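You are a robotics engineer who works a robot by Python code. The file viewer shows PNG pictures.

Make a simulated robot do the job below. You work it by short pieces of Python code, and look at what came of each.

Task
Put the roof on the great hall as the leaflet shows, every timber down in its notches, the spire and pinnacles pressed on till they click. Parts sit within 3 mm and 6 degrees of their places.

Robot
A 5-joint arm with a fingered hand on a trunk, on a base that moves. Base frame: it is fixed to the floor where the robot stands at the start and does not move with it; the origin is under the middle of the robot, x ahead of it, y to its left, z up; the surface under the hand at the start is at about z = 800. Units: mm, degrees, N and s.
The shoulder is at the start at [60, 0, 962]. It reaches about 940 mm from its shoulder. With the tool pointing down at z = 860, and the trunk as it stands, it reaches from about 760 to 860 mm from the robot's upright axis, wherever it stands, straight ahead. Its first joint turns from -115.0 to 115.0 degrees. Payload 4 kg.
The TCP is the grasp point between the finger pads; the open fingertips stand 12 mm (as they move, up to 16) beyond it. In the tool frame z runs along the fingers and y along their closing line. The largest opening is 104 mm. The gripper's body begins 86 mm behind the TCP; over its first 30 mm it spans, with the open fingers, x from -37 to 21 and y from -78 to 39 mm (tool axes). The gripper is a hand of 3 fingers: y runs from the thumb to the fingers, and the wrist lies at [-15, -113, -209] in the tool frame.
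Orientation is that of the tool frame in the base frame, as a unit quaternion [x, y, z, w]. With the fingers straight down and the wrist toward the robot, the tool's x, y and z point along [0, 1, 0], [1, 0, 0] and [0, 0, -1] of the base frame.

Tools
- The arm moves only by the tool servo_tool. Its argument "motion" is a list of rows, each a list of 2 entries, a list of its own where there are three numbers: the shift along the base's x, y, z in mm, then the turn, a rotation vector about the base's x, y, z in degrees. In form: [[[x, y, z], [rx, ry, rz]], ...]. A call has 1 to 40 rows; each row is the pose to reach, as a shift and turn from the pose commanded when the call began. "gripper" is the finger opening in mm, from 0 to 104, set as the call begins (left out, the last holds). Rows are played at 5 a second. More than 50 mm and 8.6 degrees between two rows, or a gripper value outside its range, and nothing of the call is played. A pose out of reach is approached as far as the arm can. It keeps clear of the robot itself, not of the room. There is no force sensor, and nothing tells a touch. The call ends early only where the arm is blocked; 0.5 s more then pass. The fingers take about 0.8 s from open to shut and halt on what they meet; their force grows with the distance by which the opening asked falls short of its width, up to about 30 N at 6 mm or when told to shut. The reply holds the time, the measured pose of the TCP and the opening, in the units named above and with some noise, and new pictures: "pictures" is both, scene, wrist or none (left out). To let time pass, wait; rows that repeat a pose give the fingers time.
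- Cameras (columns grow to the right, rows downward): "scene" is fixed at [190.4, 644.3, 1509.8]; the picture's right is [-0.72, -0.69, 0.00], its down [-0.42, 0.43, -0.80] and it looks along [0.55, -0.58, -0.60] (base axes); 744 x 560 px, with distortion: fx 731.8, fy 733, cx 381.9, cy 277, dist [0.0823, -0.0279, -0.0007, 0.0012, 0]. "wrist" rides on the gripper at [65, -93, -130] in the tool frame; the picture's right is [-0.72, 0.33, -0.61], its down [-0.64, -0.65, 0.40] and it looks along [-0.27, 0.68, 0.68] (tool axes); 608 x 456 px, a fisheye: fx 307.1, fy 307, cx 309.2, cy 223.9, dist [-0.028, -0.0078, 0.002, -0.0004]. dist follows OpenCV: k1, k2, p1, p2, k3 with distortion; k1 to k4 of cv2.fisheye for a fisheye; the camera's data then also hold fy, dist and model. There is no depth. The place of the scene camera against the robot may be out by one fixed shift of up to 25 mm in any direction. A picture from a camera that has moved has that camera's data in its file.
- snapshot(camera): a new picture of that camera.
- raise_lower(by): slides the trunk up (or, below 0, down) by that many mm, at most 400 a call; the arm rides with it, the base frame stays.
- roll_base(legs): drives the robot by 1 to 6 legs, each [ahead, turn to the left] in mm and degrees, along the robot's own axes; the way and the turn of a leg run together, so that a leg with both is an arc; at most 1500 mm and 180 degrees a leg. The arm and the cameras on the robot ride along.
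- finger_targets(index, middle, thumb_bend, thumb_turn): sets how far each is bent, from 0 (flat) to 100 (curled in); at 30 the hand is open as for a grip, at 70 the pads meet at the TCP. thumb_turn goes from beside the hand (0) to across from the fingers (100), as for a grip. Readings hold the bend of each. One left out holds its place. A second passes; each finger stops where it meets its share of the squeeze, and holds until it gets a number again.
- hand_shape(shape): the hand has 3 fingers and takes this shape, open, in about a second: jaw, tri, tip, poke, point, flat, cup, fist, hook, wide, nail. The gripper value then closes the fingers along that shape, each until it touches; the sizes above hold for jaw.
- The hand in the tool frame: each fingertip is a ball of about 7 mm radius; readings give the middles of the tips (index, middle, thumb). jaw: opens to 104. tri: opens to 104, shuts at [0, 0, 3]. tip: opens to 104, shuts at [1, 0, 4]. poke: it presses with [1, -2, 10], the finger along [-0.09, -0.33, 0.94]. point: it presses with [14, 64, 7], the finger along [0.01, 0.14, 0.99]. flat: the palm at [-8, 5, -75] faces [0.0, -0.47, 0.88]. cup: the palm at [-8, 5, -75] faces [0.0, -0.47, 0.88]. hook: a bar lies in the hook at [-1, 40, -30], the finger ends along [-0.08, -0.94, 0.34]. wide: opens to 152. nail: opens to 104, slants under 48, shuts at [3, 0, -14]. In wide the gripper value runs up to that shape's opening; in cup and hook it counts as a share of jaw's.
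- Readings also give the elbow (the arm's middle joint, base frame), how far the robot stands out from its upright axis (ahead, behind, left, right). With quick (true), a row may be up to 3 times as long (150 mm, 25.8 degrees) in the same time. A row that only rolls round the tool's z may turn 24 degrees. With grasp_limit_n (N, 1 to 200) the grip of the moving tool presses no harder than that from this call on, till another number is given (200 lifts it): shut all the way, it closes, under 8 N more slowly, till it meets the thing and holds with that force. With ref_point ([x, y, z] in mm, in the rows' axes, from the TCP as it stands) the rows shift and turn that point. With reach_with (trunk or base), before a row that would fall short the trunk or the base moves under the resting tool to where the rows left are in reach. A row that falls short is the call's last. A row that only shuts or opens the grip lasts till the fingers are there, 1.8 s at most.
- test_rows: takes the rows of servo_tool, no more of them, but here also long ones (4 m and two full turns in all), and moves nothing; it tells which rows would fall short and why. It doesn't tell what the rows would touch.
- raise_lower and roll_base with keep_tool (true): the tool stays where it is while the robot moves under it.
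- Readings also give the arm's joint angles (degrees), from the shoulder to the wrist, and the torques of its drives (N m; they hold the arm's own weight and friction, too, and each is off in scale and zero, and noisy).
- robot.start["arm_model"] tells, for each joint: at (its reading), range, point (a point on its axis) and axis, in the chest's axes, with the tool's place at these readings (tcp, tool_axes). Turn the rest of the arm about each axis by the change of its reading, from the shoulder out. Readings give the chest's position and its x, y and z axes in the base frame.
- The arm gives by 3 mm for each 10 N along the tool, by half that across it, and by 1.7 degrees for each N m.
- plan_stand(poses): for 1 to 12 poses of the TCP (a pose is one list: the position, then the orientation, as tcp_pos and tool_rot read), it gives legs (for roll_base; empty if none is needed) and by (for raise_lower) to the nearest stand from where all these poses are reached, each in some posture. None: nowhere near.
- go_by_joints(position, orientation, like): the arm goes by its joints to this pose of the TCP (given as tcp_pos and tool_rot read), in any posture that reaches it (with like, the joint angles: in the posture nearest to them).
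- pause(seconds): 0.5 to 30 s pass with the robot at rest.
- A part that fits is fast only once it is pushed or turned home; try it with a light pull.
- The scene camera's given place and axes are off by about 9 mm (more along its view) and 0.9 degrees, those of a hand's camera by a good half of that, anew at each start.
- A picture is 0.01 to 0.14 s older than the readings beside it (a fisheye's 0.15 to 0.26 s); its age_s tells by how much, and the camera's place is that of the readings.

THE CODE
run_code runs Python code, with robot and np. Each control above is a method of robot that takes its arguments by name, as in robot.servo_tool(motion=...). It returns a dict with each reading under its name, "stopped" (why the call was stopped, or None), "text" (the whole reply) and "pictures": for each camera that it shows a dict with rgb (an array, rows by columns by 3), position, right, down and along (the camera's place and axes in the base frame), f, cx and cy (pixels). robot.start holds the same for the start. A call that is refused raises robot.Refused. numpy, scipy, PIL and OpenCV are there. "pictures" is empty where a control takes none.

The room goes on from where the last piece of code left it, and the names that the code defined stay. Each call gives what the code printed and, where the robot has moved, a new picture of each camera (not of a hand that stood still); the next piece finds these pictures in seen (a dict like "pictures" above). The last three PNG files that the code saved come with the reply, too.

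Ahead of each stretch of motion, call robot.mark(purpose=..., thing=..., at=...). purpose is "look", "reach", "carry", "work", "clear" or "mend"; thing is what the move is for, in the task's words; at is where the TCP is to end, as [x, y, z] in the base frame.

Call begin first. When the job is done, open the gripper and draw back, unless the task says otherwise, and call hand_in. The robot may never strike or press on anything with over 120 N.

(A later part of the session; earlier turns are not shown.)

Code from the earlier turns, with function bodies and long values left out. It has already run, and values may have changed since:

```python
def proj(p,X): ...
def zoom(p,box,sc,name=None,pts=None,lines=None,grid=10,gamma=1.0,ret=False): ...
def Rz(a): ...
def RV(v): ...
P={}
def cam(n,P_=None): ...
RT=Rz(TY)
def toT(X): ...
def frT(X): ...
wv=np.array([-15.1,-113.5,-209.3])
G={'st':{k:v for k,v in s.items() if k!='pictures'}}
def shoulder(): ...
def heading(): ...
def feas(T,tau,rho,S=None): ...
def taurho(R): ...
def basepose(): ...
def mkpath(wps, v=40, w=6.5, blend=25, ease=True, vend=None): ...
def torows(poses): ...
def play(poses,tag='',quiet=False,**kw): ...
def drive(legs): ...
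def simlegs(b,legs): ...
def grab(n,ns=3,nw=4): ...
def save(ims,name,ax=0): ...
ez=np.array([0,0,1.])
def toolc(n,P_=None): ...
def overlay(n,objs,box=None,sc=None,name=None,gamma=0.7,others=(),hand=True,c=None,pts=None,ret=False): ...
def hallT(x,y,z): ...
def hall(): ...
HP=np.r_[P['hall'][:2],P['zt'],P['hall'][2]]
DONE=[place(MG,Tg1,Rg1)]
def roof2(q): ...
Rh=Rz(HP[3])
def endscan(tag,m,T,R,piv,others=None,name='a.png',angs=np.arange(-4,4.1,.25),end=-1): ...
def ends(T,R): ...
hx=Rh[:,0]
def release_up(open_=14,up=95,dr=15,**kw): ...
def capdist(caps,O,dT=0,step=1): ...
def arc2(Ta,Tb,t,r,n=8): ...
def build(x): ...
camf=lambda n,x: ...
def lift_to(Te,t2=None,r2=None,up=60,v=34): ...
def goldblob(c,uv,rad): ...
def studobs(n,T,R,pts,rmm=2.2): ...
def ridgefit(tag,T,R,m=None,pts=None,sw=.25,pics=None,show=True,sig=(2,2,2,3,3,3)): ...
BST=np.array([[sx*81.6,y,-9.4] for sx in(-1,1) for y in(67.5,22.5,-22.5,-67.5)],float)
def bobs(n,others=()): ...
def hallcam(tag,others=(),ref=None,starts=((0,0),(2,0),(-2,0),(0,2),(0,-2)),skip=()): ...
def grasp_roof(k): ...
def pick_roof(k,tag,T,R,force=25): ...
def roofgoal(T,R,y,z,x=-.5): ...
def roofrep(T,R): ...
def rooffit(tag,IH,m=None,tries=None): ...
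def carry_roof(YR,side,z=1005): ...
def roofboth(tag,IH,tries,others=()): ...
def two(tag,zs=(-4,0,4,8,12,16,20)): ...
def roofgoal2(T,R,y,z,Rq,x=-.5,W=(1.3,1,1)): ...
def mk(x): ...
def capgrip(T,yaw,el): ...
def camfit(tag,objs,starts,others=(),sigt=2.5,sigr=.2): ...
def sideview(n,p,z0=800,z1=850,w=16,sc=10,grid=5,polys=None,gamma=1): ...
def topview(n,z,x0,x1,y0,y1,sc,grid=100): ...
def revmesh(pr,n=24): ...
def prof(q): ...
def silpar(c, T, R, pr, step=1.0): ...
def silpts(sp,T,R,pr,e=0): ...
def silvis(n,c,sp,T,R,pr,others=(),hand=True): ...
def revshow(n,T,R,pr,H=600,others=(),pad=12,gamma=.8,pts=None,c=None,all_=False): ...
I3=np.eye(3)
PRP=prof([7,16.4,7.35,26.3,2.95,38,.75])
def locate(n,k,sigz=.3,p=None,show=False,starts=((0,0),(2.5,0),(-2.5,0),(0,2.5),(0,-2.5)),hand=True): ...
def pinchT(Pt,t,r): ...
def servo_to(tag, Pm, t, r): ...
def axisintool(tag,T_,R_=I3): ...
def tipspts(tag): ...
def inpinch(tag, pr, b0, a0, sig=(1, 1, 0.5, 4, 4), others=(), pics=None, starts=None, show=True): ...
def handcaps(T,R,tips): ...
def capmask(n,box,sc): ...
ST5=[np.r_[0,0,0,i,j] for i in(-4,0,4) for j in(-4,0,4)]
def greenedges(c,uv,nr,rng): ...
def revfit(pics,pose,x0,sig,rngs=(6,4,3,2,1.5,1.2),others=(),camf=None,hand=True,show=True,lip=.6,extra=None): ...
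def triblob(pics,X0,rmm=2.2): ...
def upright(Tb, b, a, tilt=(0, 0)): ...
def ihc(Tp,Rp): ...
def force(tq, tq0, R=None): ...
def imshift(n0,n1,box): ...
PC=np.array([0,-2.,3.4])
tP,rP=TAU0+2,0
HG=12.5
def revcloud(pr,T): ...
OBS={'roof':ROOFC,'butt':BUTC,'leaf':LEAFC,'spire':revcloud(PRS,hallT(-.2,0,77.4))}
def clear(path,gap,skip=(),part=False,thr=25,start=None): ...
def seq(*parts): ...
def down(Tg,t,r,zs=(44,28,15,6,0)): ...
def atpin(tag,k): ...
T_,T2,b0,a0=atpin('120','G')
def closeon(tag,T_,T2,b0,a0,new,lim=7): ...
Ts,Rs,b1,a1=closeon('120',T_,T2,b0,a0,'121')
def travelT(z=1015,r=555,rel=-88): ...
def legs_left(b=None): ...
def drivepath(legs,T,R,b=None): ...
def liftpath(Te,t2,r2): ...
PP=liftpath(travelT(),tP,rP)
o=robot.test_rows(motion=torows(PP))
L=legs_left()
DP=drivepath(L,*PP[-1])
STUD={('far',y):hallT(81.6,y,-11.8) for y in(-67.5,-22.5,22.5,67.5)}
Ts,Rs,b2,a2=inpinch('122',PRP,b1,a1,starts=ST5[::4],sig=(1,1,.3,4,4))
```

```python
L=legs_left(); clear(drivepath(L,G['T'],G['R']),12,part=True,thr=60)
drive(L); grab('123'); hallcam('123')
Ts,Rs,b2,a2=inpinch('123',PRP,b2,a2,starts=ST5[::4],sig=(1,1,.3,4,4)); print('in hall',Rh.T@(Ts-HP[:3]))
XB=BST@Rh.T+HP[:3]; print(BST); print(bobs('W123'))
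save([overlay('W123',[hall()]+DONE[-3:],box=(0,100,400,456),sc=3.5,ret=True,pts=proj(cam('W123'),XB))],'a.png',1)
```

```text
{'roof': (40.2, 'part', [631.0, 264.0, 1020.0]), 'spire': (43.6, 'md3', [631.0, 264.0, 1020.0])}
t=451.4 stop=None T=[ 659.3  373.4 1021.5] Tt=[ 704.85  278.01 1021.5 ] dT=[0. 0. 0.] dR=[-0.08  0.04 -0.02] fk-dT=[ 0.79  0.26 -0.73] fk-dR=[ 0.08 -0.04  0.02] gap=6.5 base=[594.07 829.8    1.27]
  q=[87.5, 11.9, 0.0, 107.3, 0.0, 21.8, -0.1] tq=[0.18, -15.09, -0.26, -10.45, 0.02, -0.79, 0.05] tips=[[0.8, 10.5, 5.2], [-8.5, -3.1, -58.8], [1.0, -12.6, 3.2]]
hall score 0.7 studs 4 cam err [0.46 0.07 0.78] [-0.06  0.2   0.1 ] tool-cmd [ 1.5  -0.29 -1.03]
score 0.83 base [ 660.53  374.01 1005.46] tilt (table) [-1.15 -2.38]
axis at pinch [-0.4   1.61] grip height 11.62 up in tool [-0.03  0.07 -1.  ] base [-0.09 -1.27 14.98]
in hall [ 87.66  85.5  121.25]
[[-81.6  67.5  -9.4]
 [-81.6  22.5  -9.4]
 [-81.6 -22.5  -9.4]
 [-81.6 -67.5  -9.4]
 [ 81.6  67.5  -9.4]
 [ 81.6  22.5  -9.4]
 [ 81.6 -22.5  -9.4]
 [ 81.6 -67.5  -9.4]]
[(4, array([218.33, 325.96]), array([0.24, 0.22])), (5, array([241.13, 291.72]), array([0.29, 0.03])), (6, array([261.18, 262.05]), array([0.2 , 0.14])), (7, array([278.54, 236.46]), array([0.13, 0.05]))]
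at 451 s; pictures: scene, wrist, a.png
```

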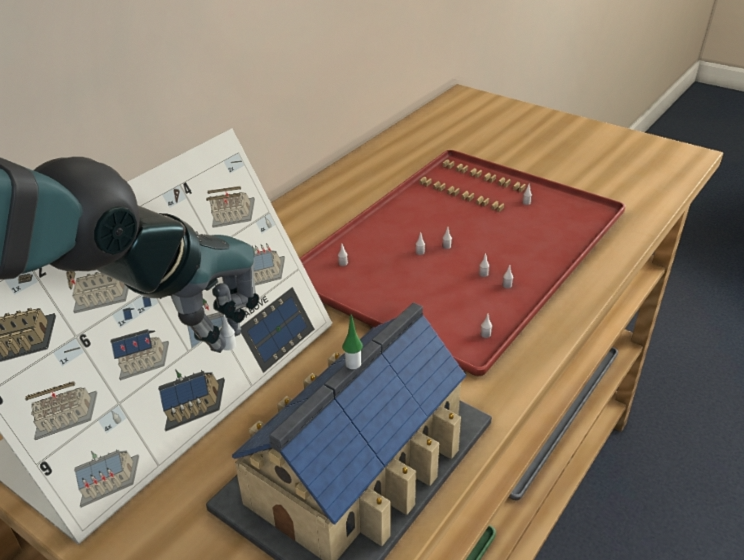

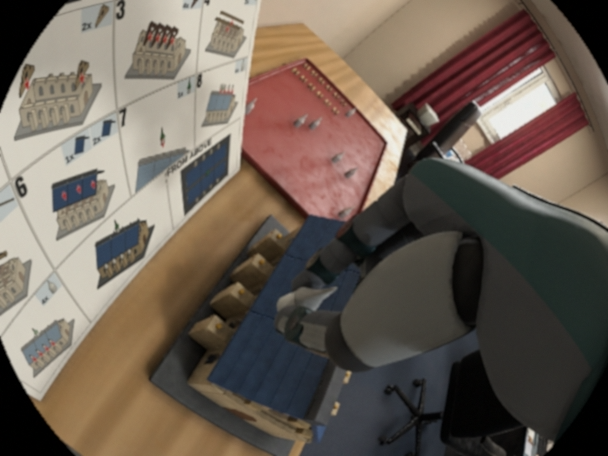

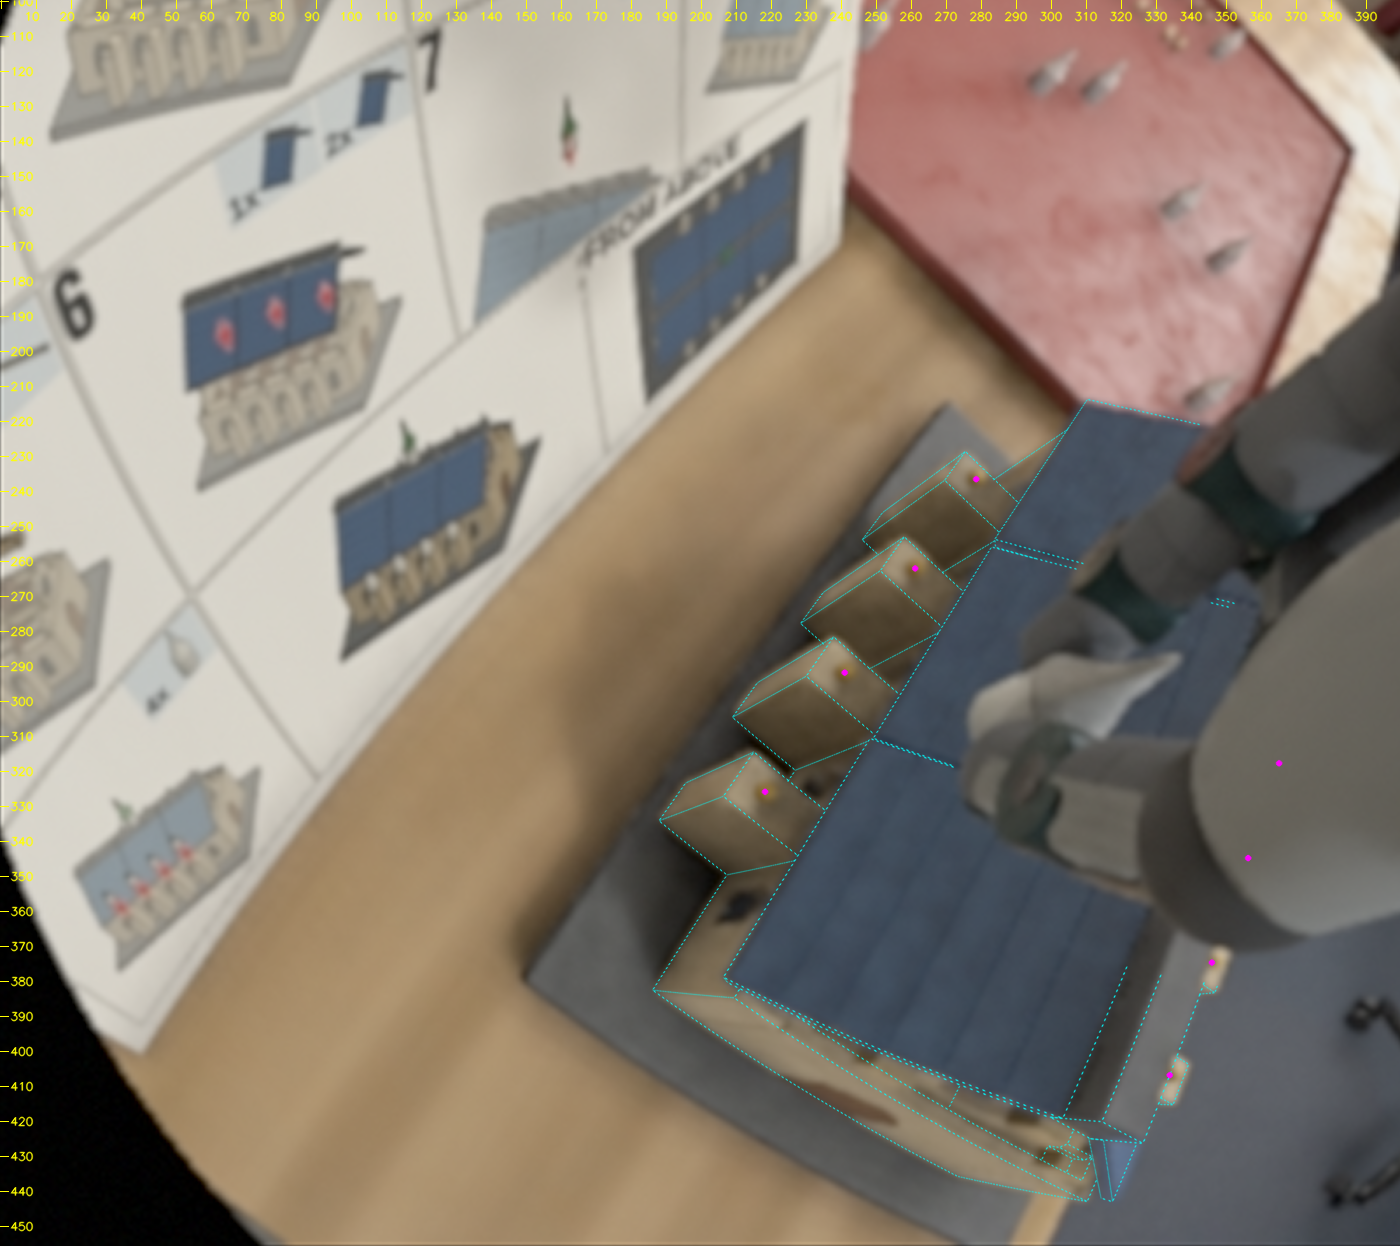

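```python
Ts,Rs,b2,a2=inpinch('123',PRP,b2,a2,starts=ST5[::4],sig=(1,1,.3,4,4),pics=['W123','S123'])
key=('far',-67.5); bc,ac=ihc(Ts,Rs); Te,te,re=upright(STUD[key]+[0,0,13],bc,ac); print(toT(Te),te,re)
PP=seq(lambda:mkpath([(Te+[0,0,62],te,re),(Te+[0,0,34],te,re)],v=34,blend=20,ease=False),down(Te,te,re,(17,6,0)))
clear(PP,10,part=True); Tf=Te-[0,0,14]; clear([(Tf,PP[-1][1])],10,start=PP[-1]); o=robot.test_rows(motion=torows(PP)); print(o['text'][:30],len(PP))
```

```text
score 0.76 base [ 660.2   373.11 1004.91] tilt (table) [-1.31 -2.28]
axis at pinch [-0.96  2.43] grip height 12.2 up in tool [-0.03  0.07 -1.  ] base [-0.6  -0.47 15.56]
[699.46 126.52 901.98] 41.198064255478364 -2.2877696155328087
{'roof': (4.9, 'part', [699.0, 127.0, 902.0]), 'butt': (10.4, 'part', [699.0, 127.0, 902.0]), 'spire': (20.6, 'wrist', [699.0, 127.0, 902.0])}
{'roof': (2.8, 'th1', [699.0, 127.0, 888.0]), 'butt': (5.0, 'th1', [699.0, 127.0, 888.0]), 'spire': (17.7, 'wrist', [699.0, 127.0, 888.0])}
every row is in reach
fingerti 9
at 451 s; pictures: scene, wrist
```

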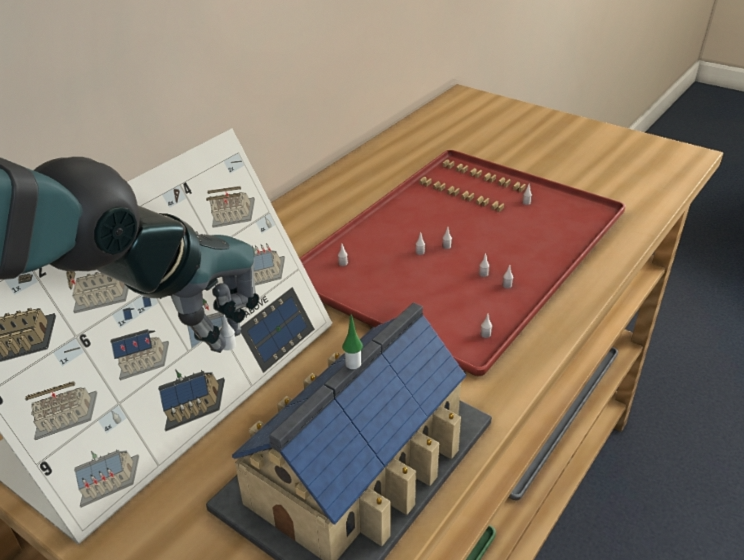

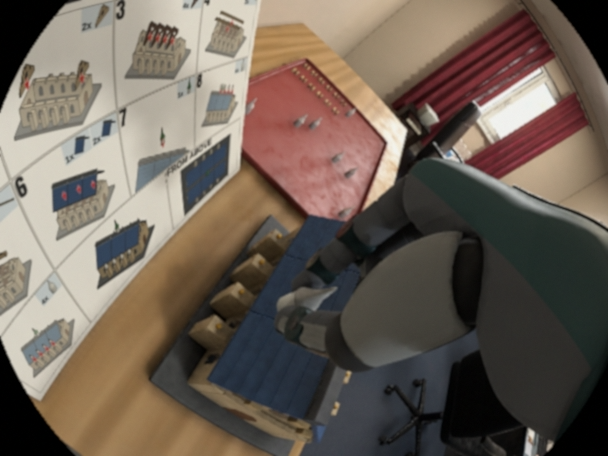

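```python
PINM=[]
def hovermeas(tag,b,a,key,sig=(1,1,.4,3,3),scene=True,skip=()):
    hallcam(tag,skip=skip); oth=[hall()]+DONE[-3:]
    Ts,Rs,bb,aa=inpinch(tag,PRP,b,a,starts=ST5[::4],sig=sig,others=oth); print('  W only: off stud',Rh.T@(Ts-STUD[key]))
    if scene:
        Ts,Rs,bb,aa=inpinch(tag,PRP,bb,aa,sig=sig,others=oth,pics=['W'+tag,'S'+tag]); print('  both: off stud',Rh.T@(Ts-STUD[key]))
    print([(i,d.round(2).tolist()) for i,q,d in bobs('W'+tag)])
    X=[s+[0,0,2.4] for s in STUD.values()]
    save([revshow('W'+tag,Ts,Rs,PRP,H=900,pad=35,pts=X,all_=True,gamma=.65,others=oth),revshow('S'+tag,Ts,Rs,PRP,H=900,pad=18,pts=X,all_=True,others=oth)],'a.png',1); return Ts,Rs,bb,aa
PP=[(T+hx*.7,R) for T,R in PP]; PP=[(T,feas(T,*taurho(R)[:2])) for T,R in PP]
play(PP); grab('124'); tq0=G['st']['joint torques']
Ts,Rs,b3,a3=hovermeas('124',b2,a2,key)
```

```text
t=453.5 stop=None T=[676.1 223.6 900.7] Tt=[700.64 127.33 900.7 ] dT=[ 0.36  0.87 -1.28] dR=[ 0.07 -0.01  0.  ] fk-dT=[-0.08 -1.39  1.1 ] fk-dR=[-0.07  0.01 -0.  ] gap=6.5 base=[594.26 829.77   1.22]
  q=[88.6, 43.3, 0.0, 79.5, 0.0, 16.0, -2.3] tq=[0.45, -24.06, -0.36, -9.78, 0.0, -0.87, 0.02] tips=[[0.8, 10.5, 5.2], [-8.5, -3.1, -58.8], [1.0, -12.6, 3.2]]
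hall score 0.64 studs 2 cam err [1.21 1.09 0.85] [-0.25  0.19 -0.21] tool-cmd [-1.11 -1.05  0.22]
score 0.87 base [674.02 221.19 886.72] tilt (table) [-0.35 -1.  ]
axis at pinch [-0.81  2.14] grip height 12.13 up in tool [-0.04  0.09 -0.99] base [-0.37 -0.98 15.48]
  W only: off stud [-1.69 -0.22 14.31]
score 0.82 base [674.18 221.58 887.26] tilt (table) [0.43 0.05]
axis at pinch [-0.4   1.58] grip height 11.54 up in tool [-0.02  0.07 -1.  ] base [-0.15 -1.29 14.9 ]
  both: off stud [-1.48  0.14 14.85]
[(6, [0.02, 0.58]), (7, [0.11, 0.27])]
at 454 s; pictures: scene, wrist, a.png
```

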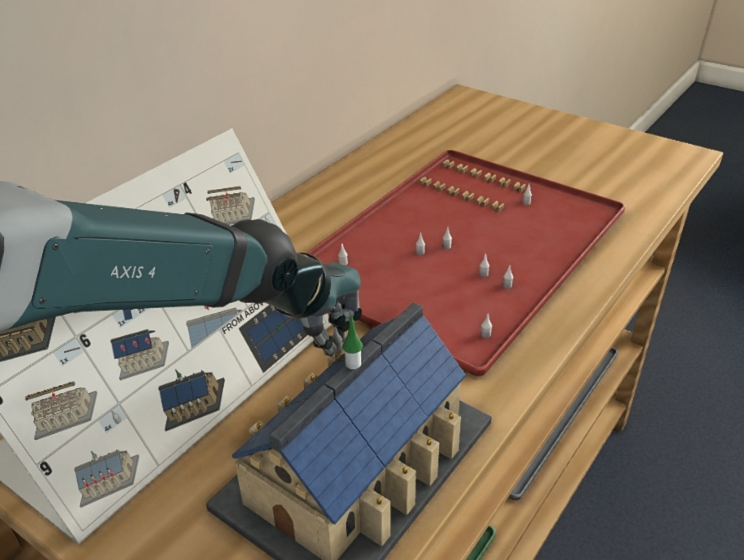

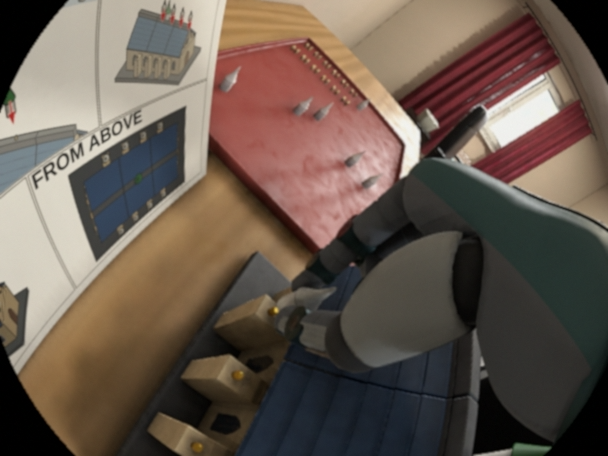

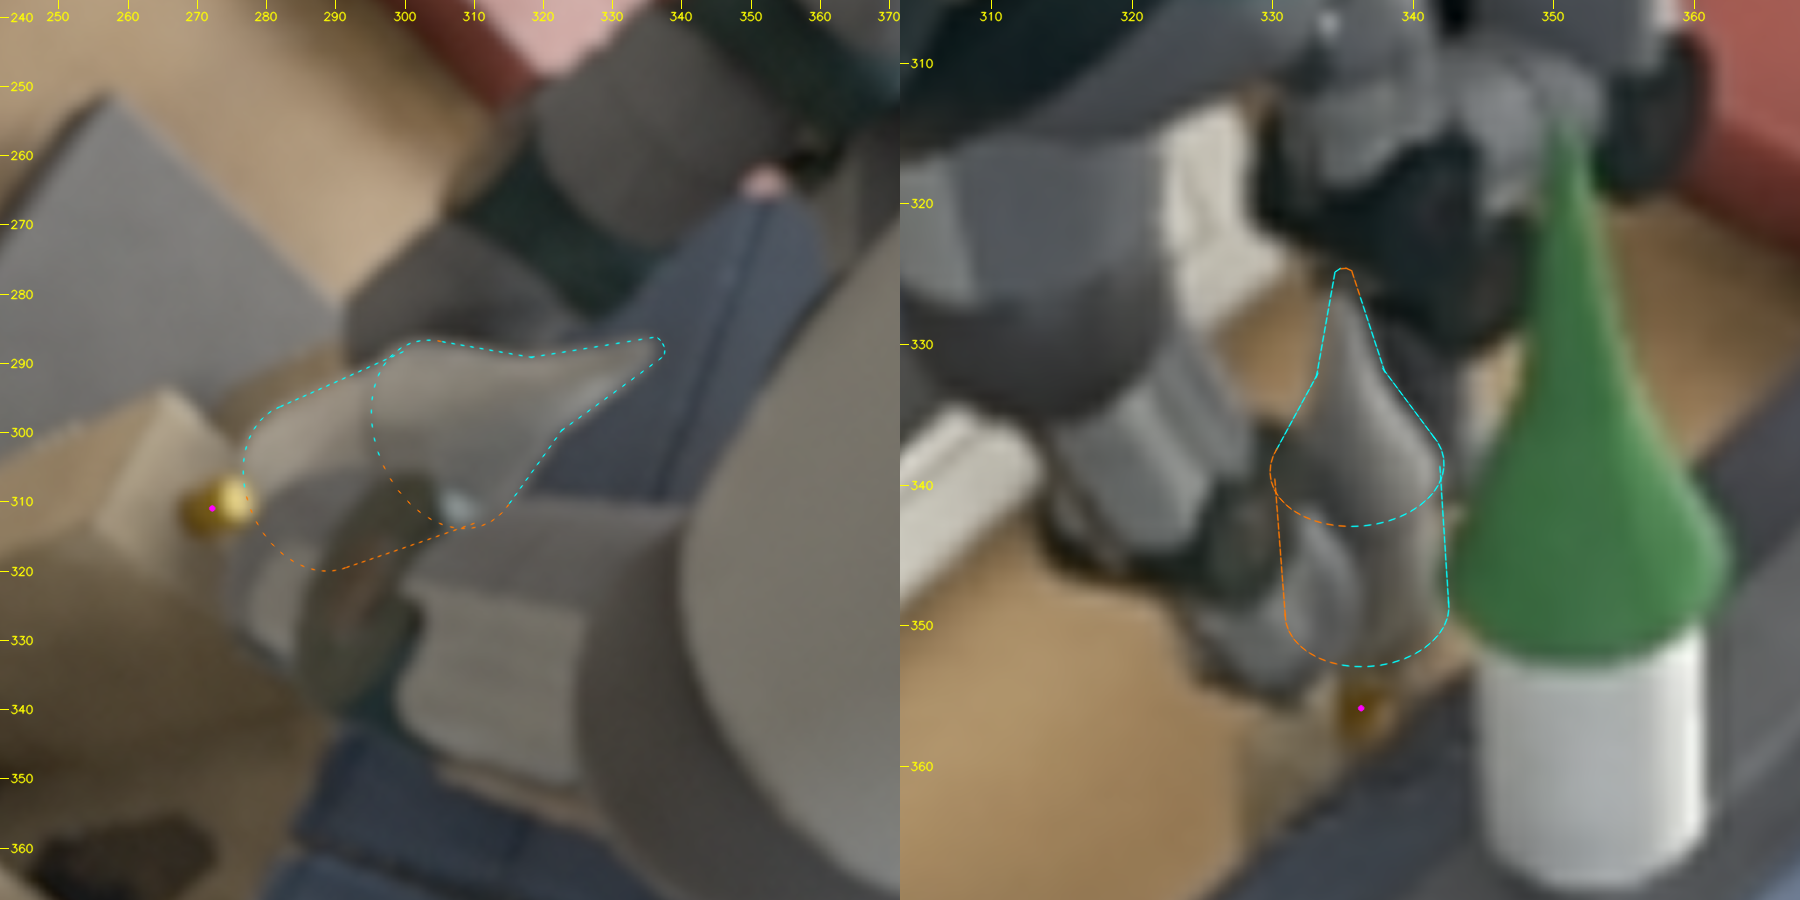

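```python
def goto_off(Ts,Rs,key,z,off=(0,0),keepR=False):
    bc,ac=ihc(Ts,Rs); Tb=STUD[key]+Rh@np.r_[off,z]
    if keepR: t,r,_=taurho(G['R']); return G['T']+Tb-Ts,t,r
    return upright(Tb,bc,ac)
Tc,t,r=goto_off(Ts,Rs,key,7.8,(0.1,0),keepR=True); print(RT.T@(Tc-G['T']))
play(mkpath([(Tc,t,r)],v=6)); grab('125'); force(G['st']['joint torques'],tq0)
Ts,Rs,b4,a4=hovermeas('125',b3,a3,key)
```

```text
[ 1.58 -0.14 -7.05]
t=454.4 stop=None T=[676.9 222.9 893.3] Tt=[701.33 126.52 893.3 ] dT=[-0.43  0.09 -1.63] dR=[ 0.07 -0.01 -0.22] fk-dT=[ 0.52 -1.21  1.38] fk-dR=[-0.05 -0.05  0.14] gap=6.5 base=[594.25 829.67   1.22]
  q=[88.5, 44.0, 0.0, 79.5, 0.0, 15.3, -2.2] tq=[0.23, -23.93, -0.41, -10.24, 0.02, -0.89, 0.05] tips=[[0.8, 10.5, 5.2], [-8.5, -3.1, -58.8], [1.0, -12.6, 3.2]]
upward force by J2,J4,J6: [ 0.2 -1.  -0.2]
hall score 0.68 studs 1 cam err [-0.4   0.14  1.06] [-0.14  0.14 -0.35] tool-cmd [-1.53 -1.19  0.24]
score 0.86 base [675.41 221.48 880.32] tilt (table) [ 0.17 -0.31]
axis at pinch [-0.41  1.63] grip height 11.45 up in tool [-0.03  0.08 -1.  ] base [-0.12 -1.28 14.81]
  W only: off stud [-0.27 -0.12  7.91]
score 0.8 base [675.31 221.25 880.41] tilt (table) [1.01 0.94]
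axis at pinch [-0.38  1.59] grip height 11.36 up in tool [-0.01  0.06 -1.  ] base [-0.28 -1.07 14.74]
  both: off stud [-0.41 -0.33  8.  ]
[(6, [0.16, 0.7])]
at 454 s; pictures: scene, wrist, a.png
```

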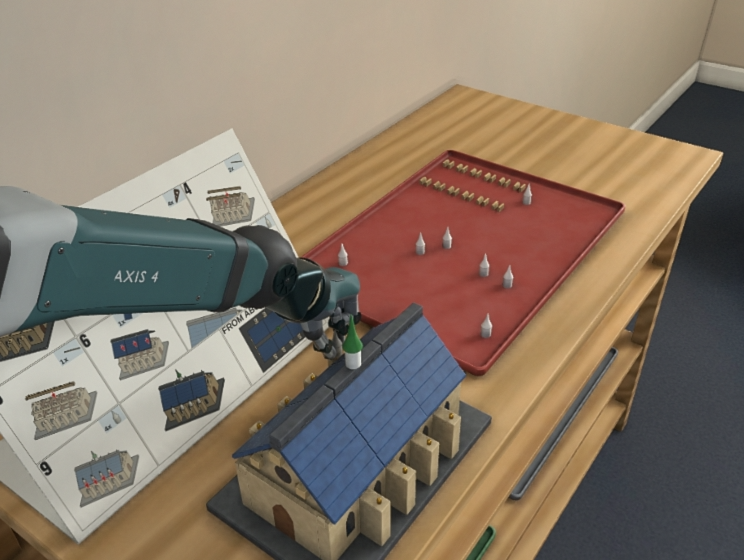

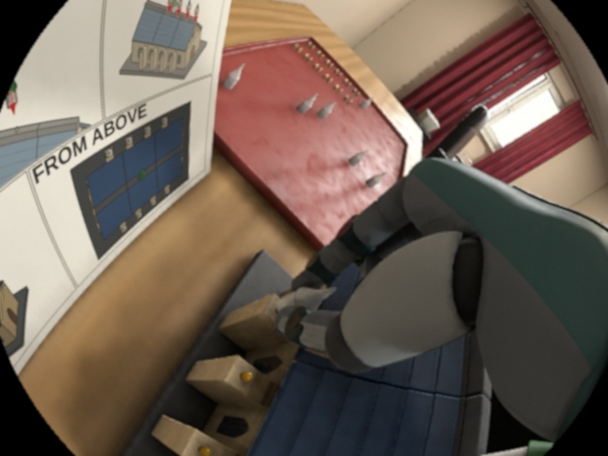

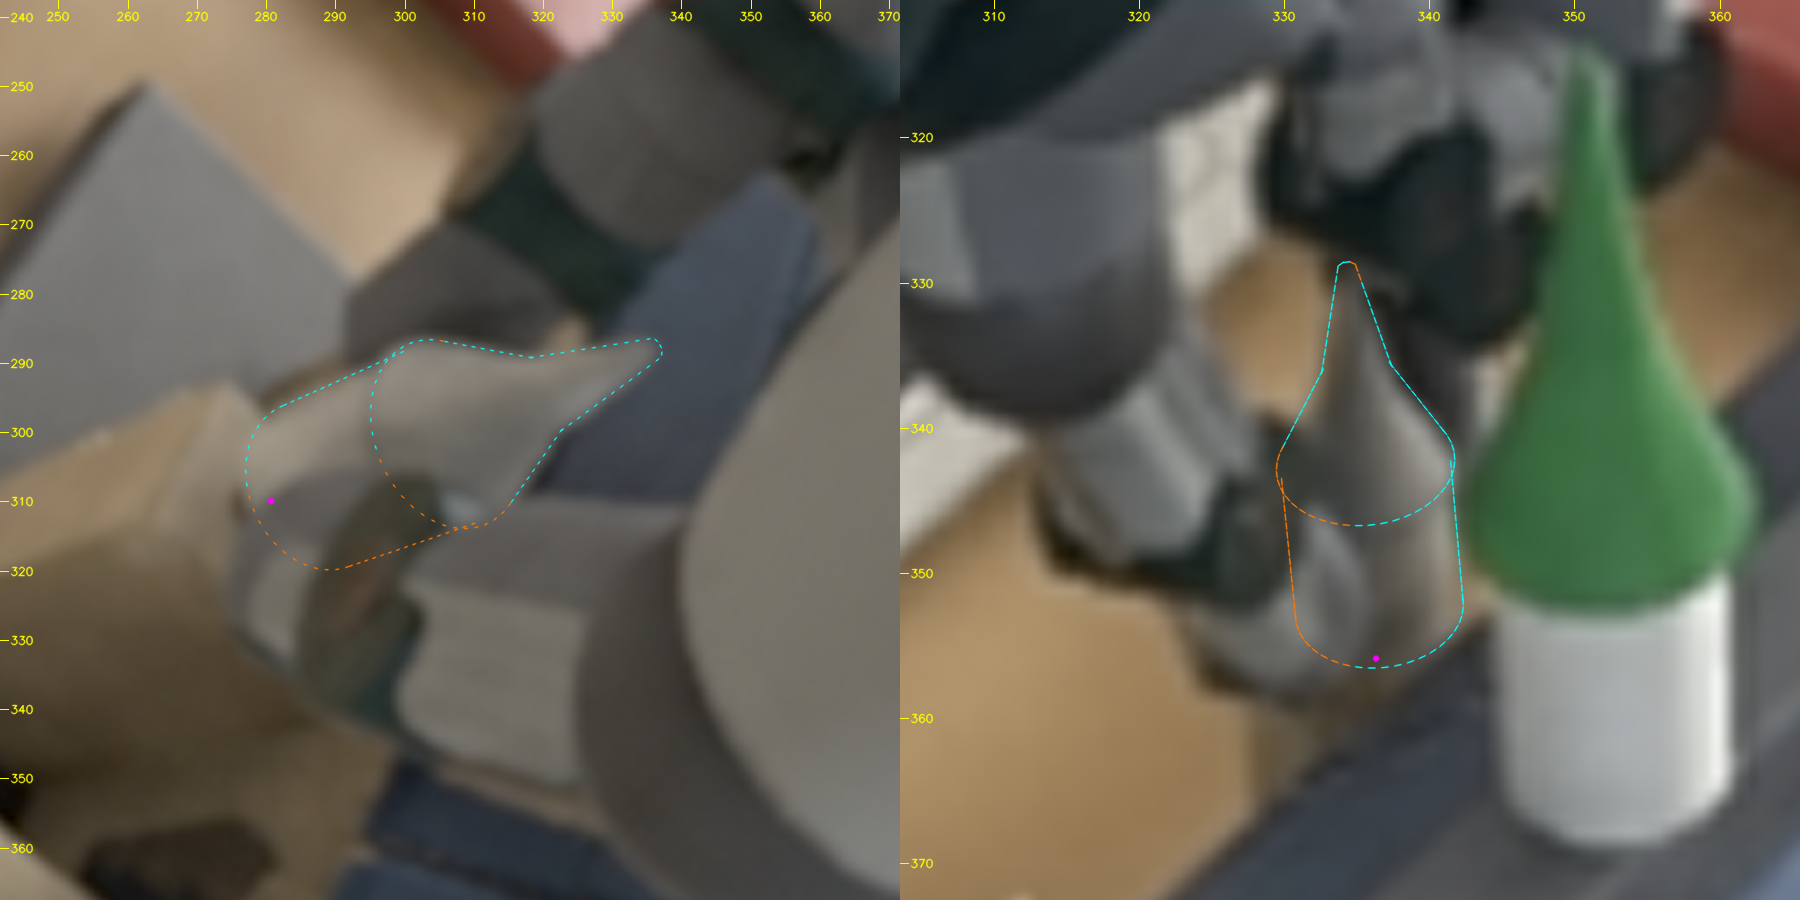

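```python
tq0=G['st']['joint torques']; robot.mark(purpose='work',thing='pinnacle',at=(G['T']-[0,0,8]).tolist())
t,r,_=taurho(G['R']); D=STUD[key]+[0,0,-.3]-Ts; T0_=G['T'].copy()
play([(T0_+D*[1,1,f],feas(T0_+D*[1,1,f],t,r)) for f in(.15,.45,.75,1)]); force(G['st']['joint torques'],tq0); grab('126')
Ts,Rs,b5,a5=hovermeas('126',b4,a4,key)
```

```text
t=455.6 stop=None T=[678.  223.  886.9] Tt=[702.44 126.47 886.9 ] dT=[ 0.31 -0.19  0.27] dR=[-0.03 -0.14 -0.25] fk-dT=[-0.86 -0.78  0.2 ] fk-dR=[-0.03 -0.01  0.05] gap=7.7 base=[594.14 829.59   1.21]
  q=[88.5, 44.5, 0.0, 80.0, 0.0, 14.2, -2.1] tq=[-0.55, -21.2, -0.31, -6.48, 0.03, 0.28, -0.02] tips=[[1.3, 9.8, 4.2], [-8.5, -3.1, -58.8], [1.6, -11.5, 2.7]]
upward force by J2,J4,J6: [3.9 8.5 9.1]
hall score 0.71 studs 1 cam err [-0.62 -0.47  0.48] [ 0.26  0.38 -0.13] tool-cmd [-1.18 -1.83 -0.18]
score 0.75 base [674.85 219.38 872.08] tilt (table) [2.74 3.89]
axis at pinch [-1.58  2.44] grip height 11.1 up in tool [ 0.02  0.01 -1.  ] base [-1.82  0.37 14.5 ]
  W only: off stud [-1.12 -2.13 -0.33]
score 0.76 base [675.31 220.37 872.36] tilt (table) [1.87 2.36]
axis at pinch [-1.12  1.86] grip height 10.74 up in tool [ 0.    0.03 -1.  ] base [-1.16 -0.48 14.13]
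  both: off stud [-0.53 -1.21 -0.04]
[(6, [0.12, 0.32])]
at 456 s; pictures: scene, wrist, a.png
```

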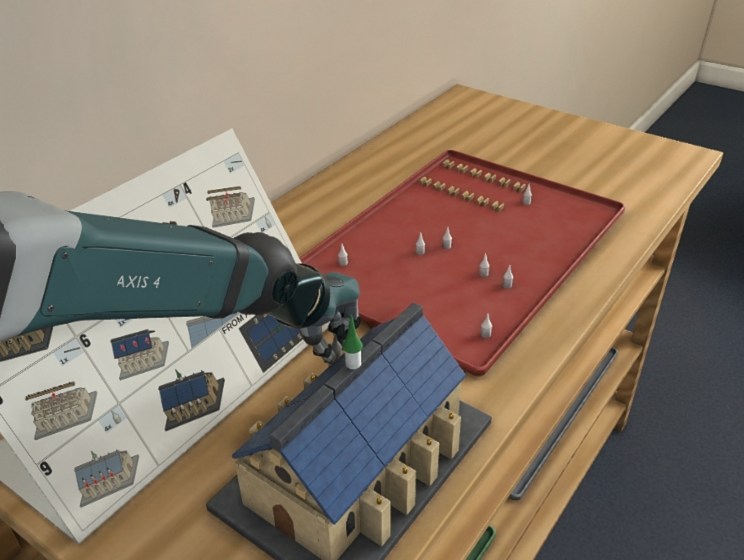

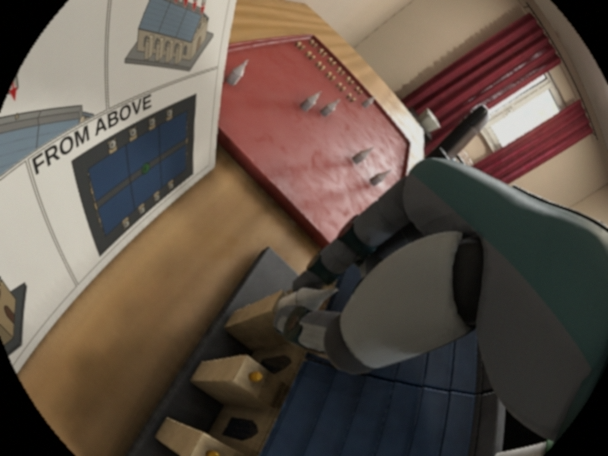

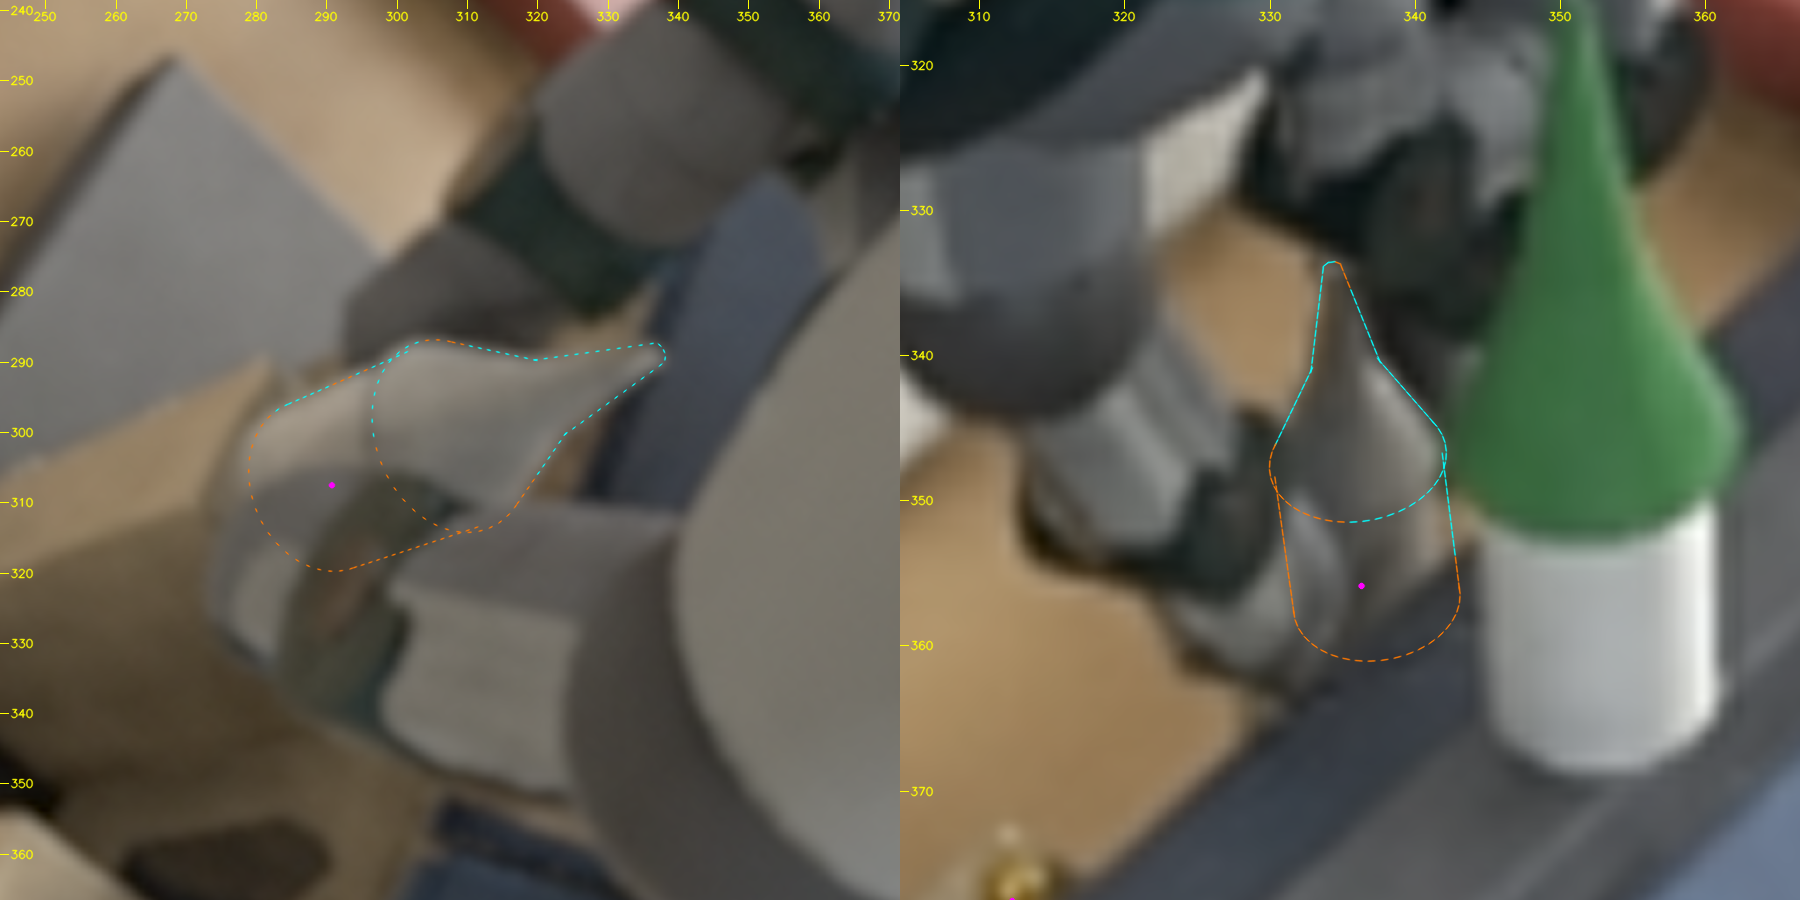

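```python
def force(tq,tq0,show=True):
    st=G['st']; S=shoulder(); T=G['T']+G['R']@[0,-1,5]; E=np.array(st['elbow']); W=G['T']+G['R']@wv; d=(T-S)[:2]; rr=np.linalg.norm(d); d/=rr
    A=np.array([[(T-X)[:2]@d,(X-T)[2]] for X in(S,E,W)])/1000*np.array([1,1.03,.83])[:,None]; dt=np.array(tq)-np.array(tq0); w=np.array([1/.35,1/.3,1/.06])
    f=np.linalg.lstsq(A*w[:,None],dt[[1,3,5]]*w,rcond=None)[0]; fl=dt[0]/rr*1000
    if show: print('force on hand: up %.1f  outward %.1f  left %.1f'%(f[0],f[1],fl),'res',(A@f-dt[[1,3,5]]).round(2))
    return np.r_[f,fl]
def seatfit(tag,key,pics=None,z0=.5,show=True):
    out=[]
    for pc in pics or(['W'+tag],['S'+tag],['W'+tag,'S'+tag]):
        try:
            x,sc=revfit(pc,lambda n,x:(STUD[key]+Rh@x[:3],Rh@RV([x[3],x[4],0]),PRP),[0,0,z0,0,0],[.25,.25,2,1,1],rngs=(3,2,1.5,1.2),others=DONE[-3:],show=False); print(pc,x.round(2),round(sc,2)); out.append(x)
        except Exception as e: print(pc,'no fit')
    return out
force(G['st']['joint torques'],tq0); seatfit('126',key)
def press(dz,dr=0,n=3,lim=9,dl=0):
    t,r,_=taurho(G['R']); T0_=G['T'].copy(); d=np.r_[(T0_-shoulder())[:2],0]; d/=np.linalg.norm(d); D=d*dr+np.cross(ez,d)*dl
    ps=[T0_+D*min(1,2*f)-ez*dz*f for f in np.arange(1,n+1)/n]; play([(p,feas(p,t,r)) for p in ps],gripper=0,grasp_limit_n=lim); return force(G['st']['joint torques'],tq0)
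press(5,.6); grab('127'); hallcam('127'); seatfit('127',key)
save([zoom(cam(n),(250,260,360,360),7,ret=True,gamma=.6) for n in('W126','W127')],'a.png',1)
save([zoom(cam(n),(315,325,360,370),16,ret=True,gamma=.7) for n in('S126','S127')],'b.png',1)
```

```text
force on hand: up 3.0  outward 5.2  left -1.1 res [ 0.19 -0.39  0.03]
['W126'] [ 0.12 -0.03  0.22  0.57  0.39] 0.79
['S126'] [ 0.04  0.03  0.64 -0.1   0.26] 0.89
['W126', 'S126'] [0.14 0.   0.32 0.42 0.5 ] 0.84
t=456.4 stop=None T=[678.4 222.7 885.9] Tt=[702.79 126.12 885.9 ] dT=[0.59 0.09 4.27] dR=[-0.27 -0.05 -0.27] fk-dT=[-0.54  0.14 -0.16] fk-dR=[ 0.06 -0.13  0.05] gap=7.2 base=[594.8  831.41   1.22]
  q=[88.5, 44.8, 0.0, 79.8, 0.0, 14.0, -2.1] tq=[-0.82, -16.55, -0.31, -4.33, 0.05, 0.55, -0.01] tips=[[1.3, 9.8, 4.2], [-8.5, -3.1, -58.8], [1.0, -11.7, 2.6]]
force on hand: up 10.2  outward 2.3  left -1.5 res [ 0.19 -0.4   0.03]
hall score 0.7 studs 1 cam err [-0.81 -0.83  0.12] [ 0.03  0.47 -0.11] tool-cmd [-1.14 -1.29  3.89]
['W127'] [ 0.21 -0.05  0.19  0.08 -0.34] 0.79
['S127'] [-0.   -0.01  0.56  0.24 -0.21] 0.89
['W127', 'S127'] [ 0.2  -0.07  0.14  0.27 -0.46] 0.84
at 456 s; pictures: scene, wrist, a.png, b.png
```

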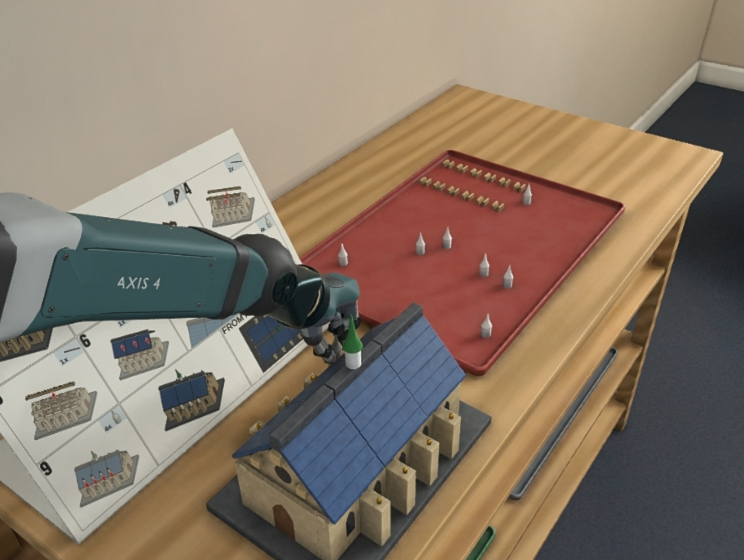

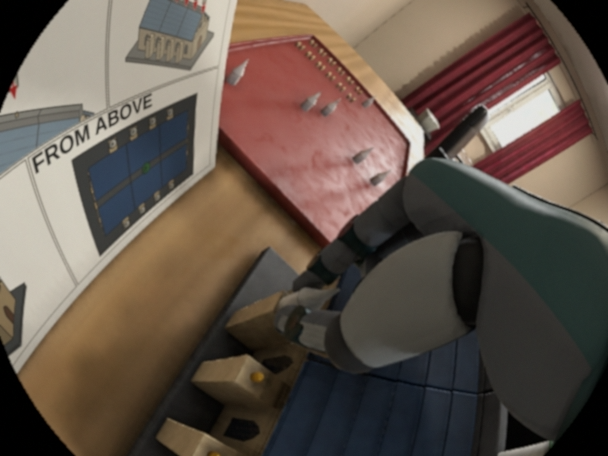

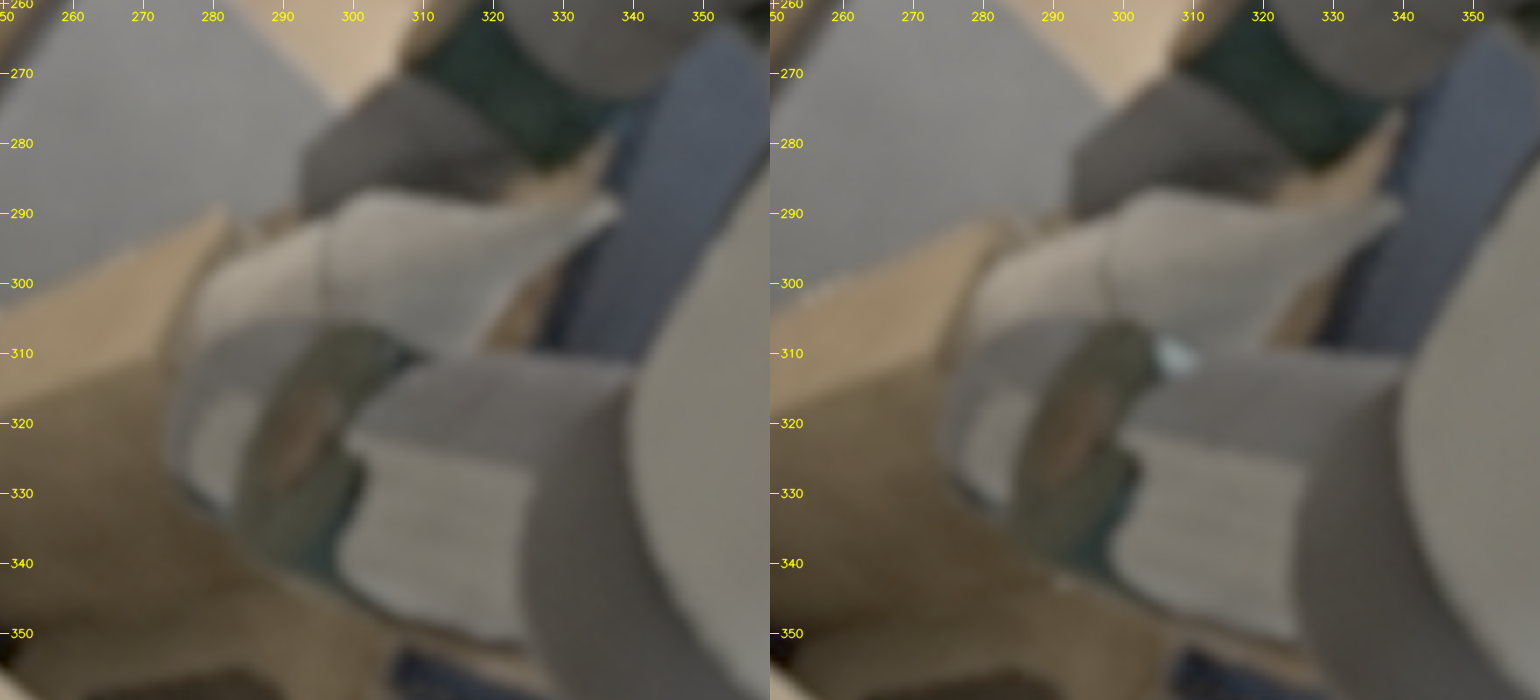

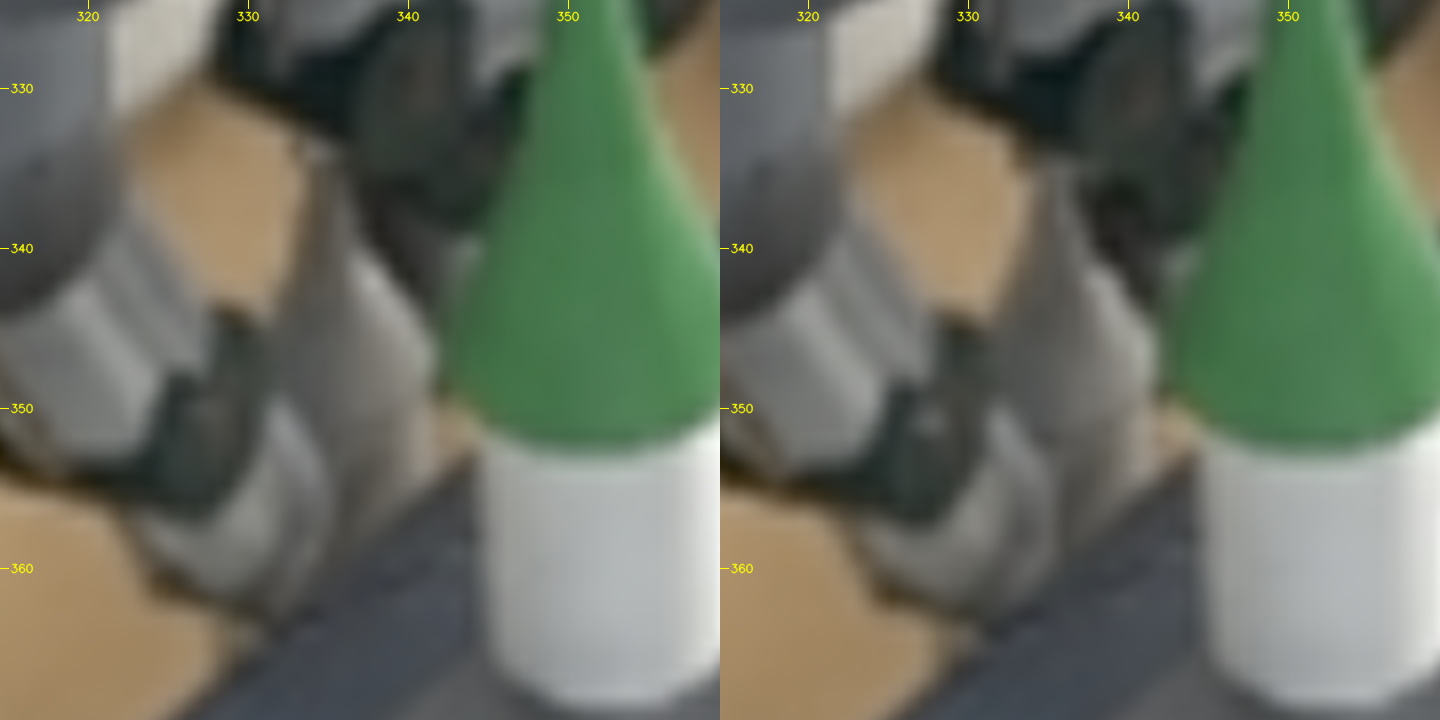

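```python
press(-9,0,n=3,lim=9); grab('128'); hallcam('128'); seatfit('128',key)
save([zoom(cam(n),(250,260,360,360),7,ret=True,gamma=.6) for n in('W127','W128')],'a.png',1)
print('hall shift',imshift('S127','S128',(395,440,445,500)))
```

```text
t=457.4 stop=None T=[676.6 222.1 887.9] Tt=[700.93 125.77 887.9 ] dT=[-1.21 -0.51 -2.73] dR=[ 0.2  -0.11 -0.1 ] fk-dT=[ 0.69  0.26 -0.42] fk-dR=[-0.06  0.07  0.04] gap=6.0 base=[594.15 830.39   1.23]
  q=[88.5, 44.5, 0.0, 79.5, 0.0, 14.9, -2.2] tq=[0.45, -26.95, -0.27, -11.86, 0.02, -1.31, 0.04] tips=[[0.7, 9.1, 4.5], [-8.5, -3.1, -58.8], [0.7, -13.1, 2.8]]
force on hand: up -4.2  outward 0.2  left 0.3 res [ 0.09 -0.19  0.01]
hall score 0.71 studs 1 cam err [-0.56 -0.44 -1.77] [ 0.27  0.32 -0.01] tool-cmd [-1.36 -1.71 -3.53]
['W128'] [ 0.24 -0.05  0.23  0.27 -0.31] 0.82
['S128'] [-0.03 -0.03  0.55  0.23 -0.15] 0.92
['W128', 'S128'] [ 0.21 -0.1   0.18  0.39 -0.41] 0.87
hall shift [ 0.02 -0.  ]
at 457 s; pictures: scene, wrist, a.png
```

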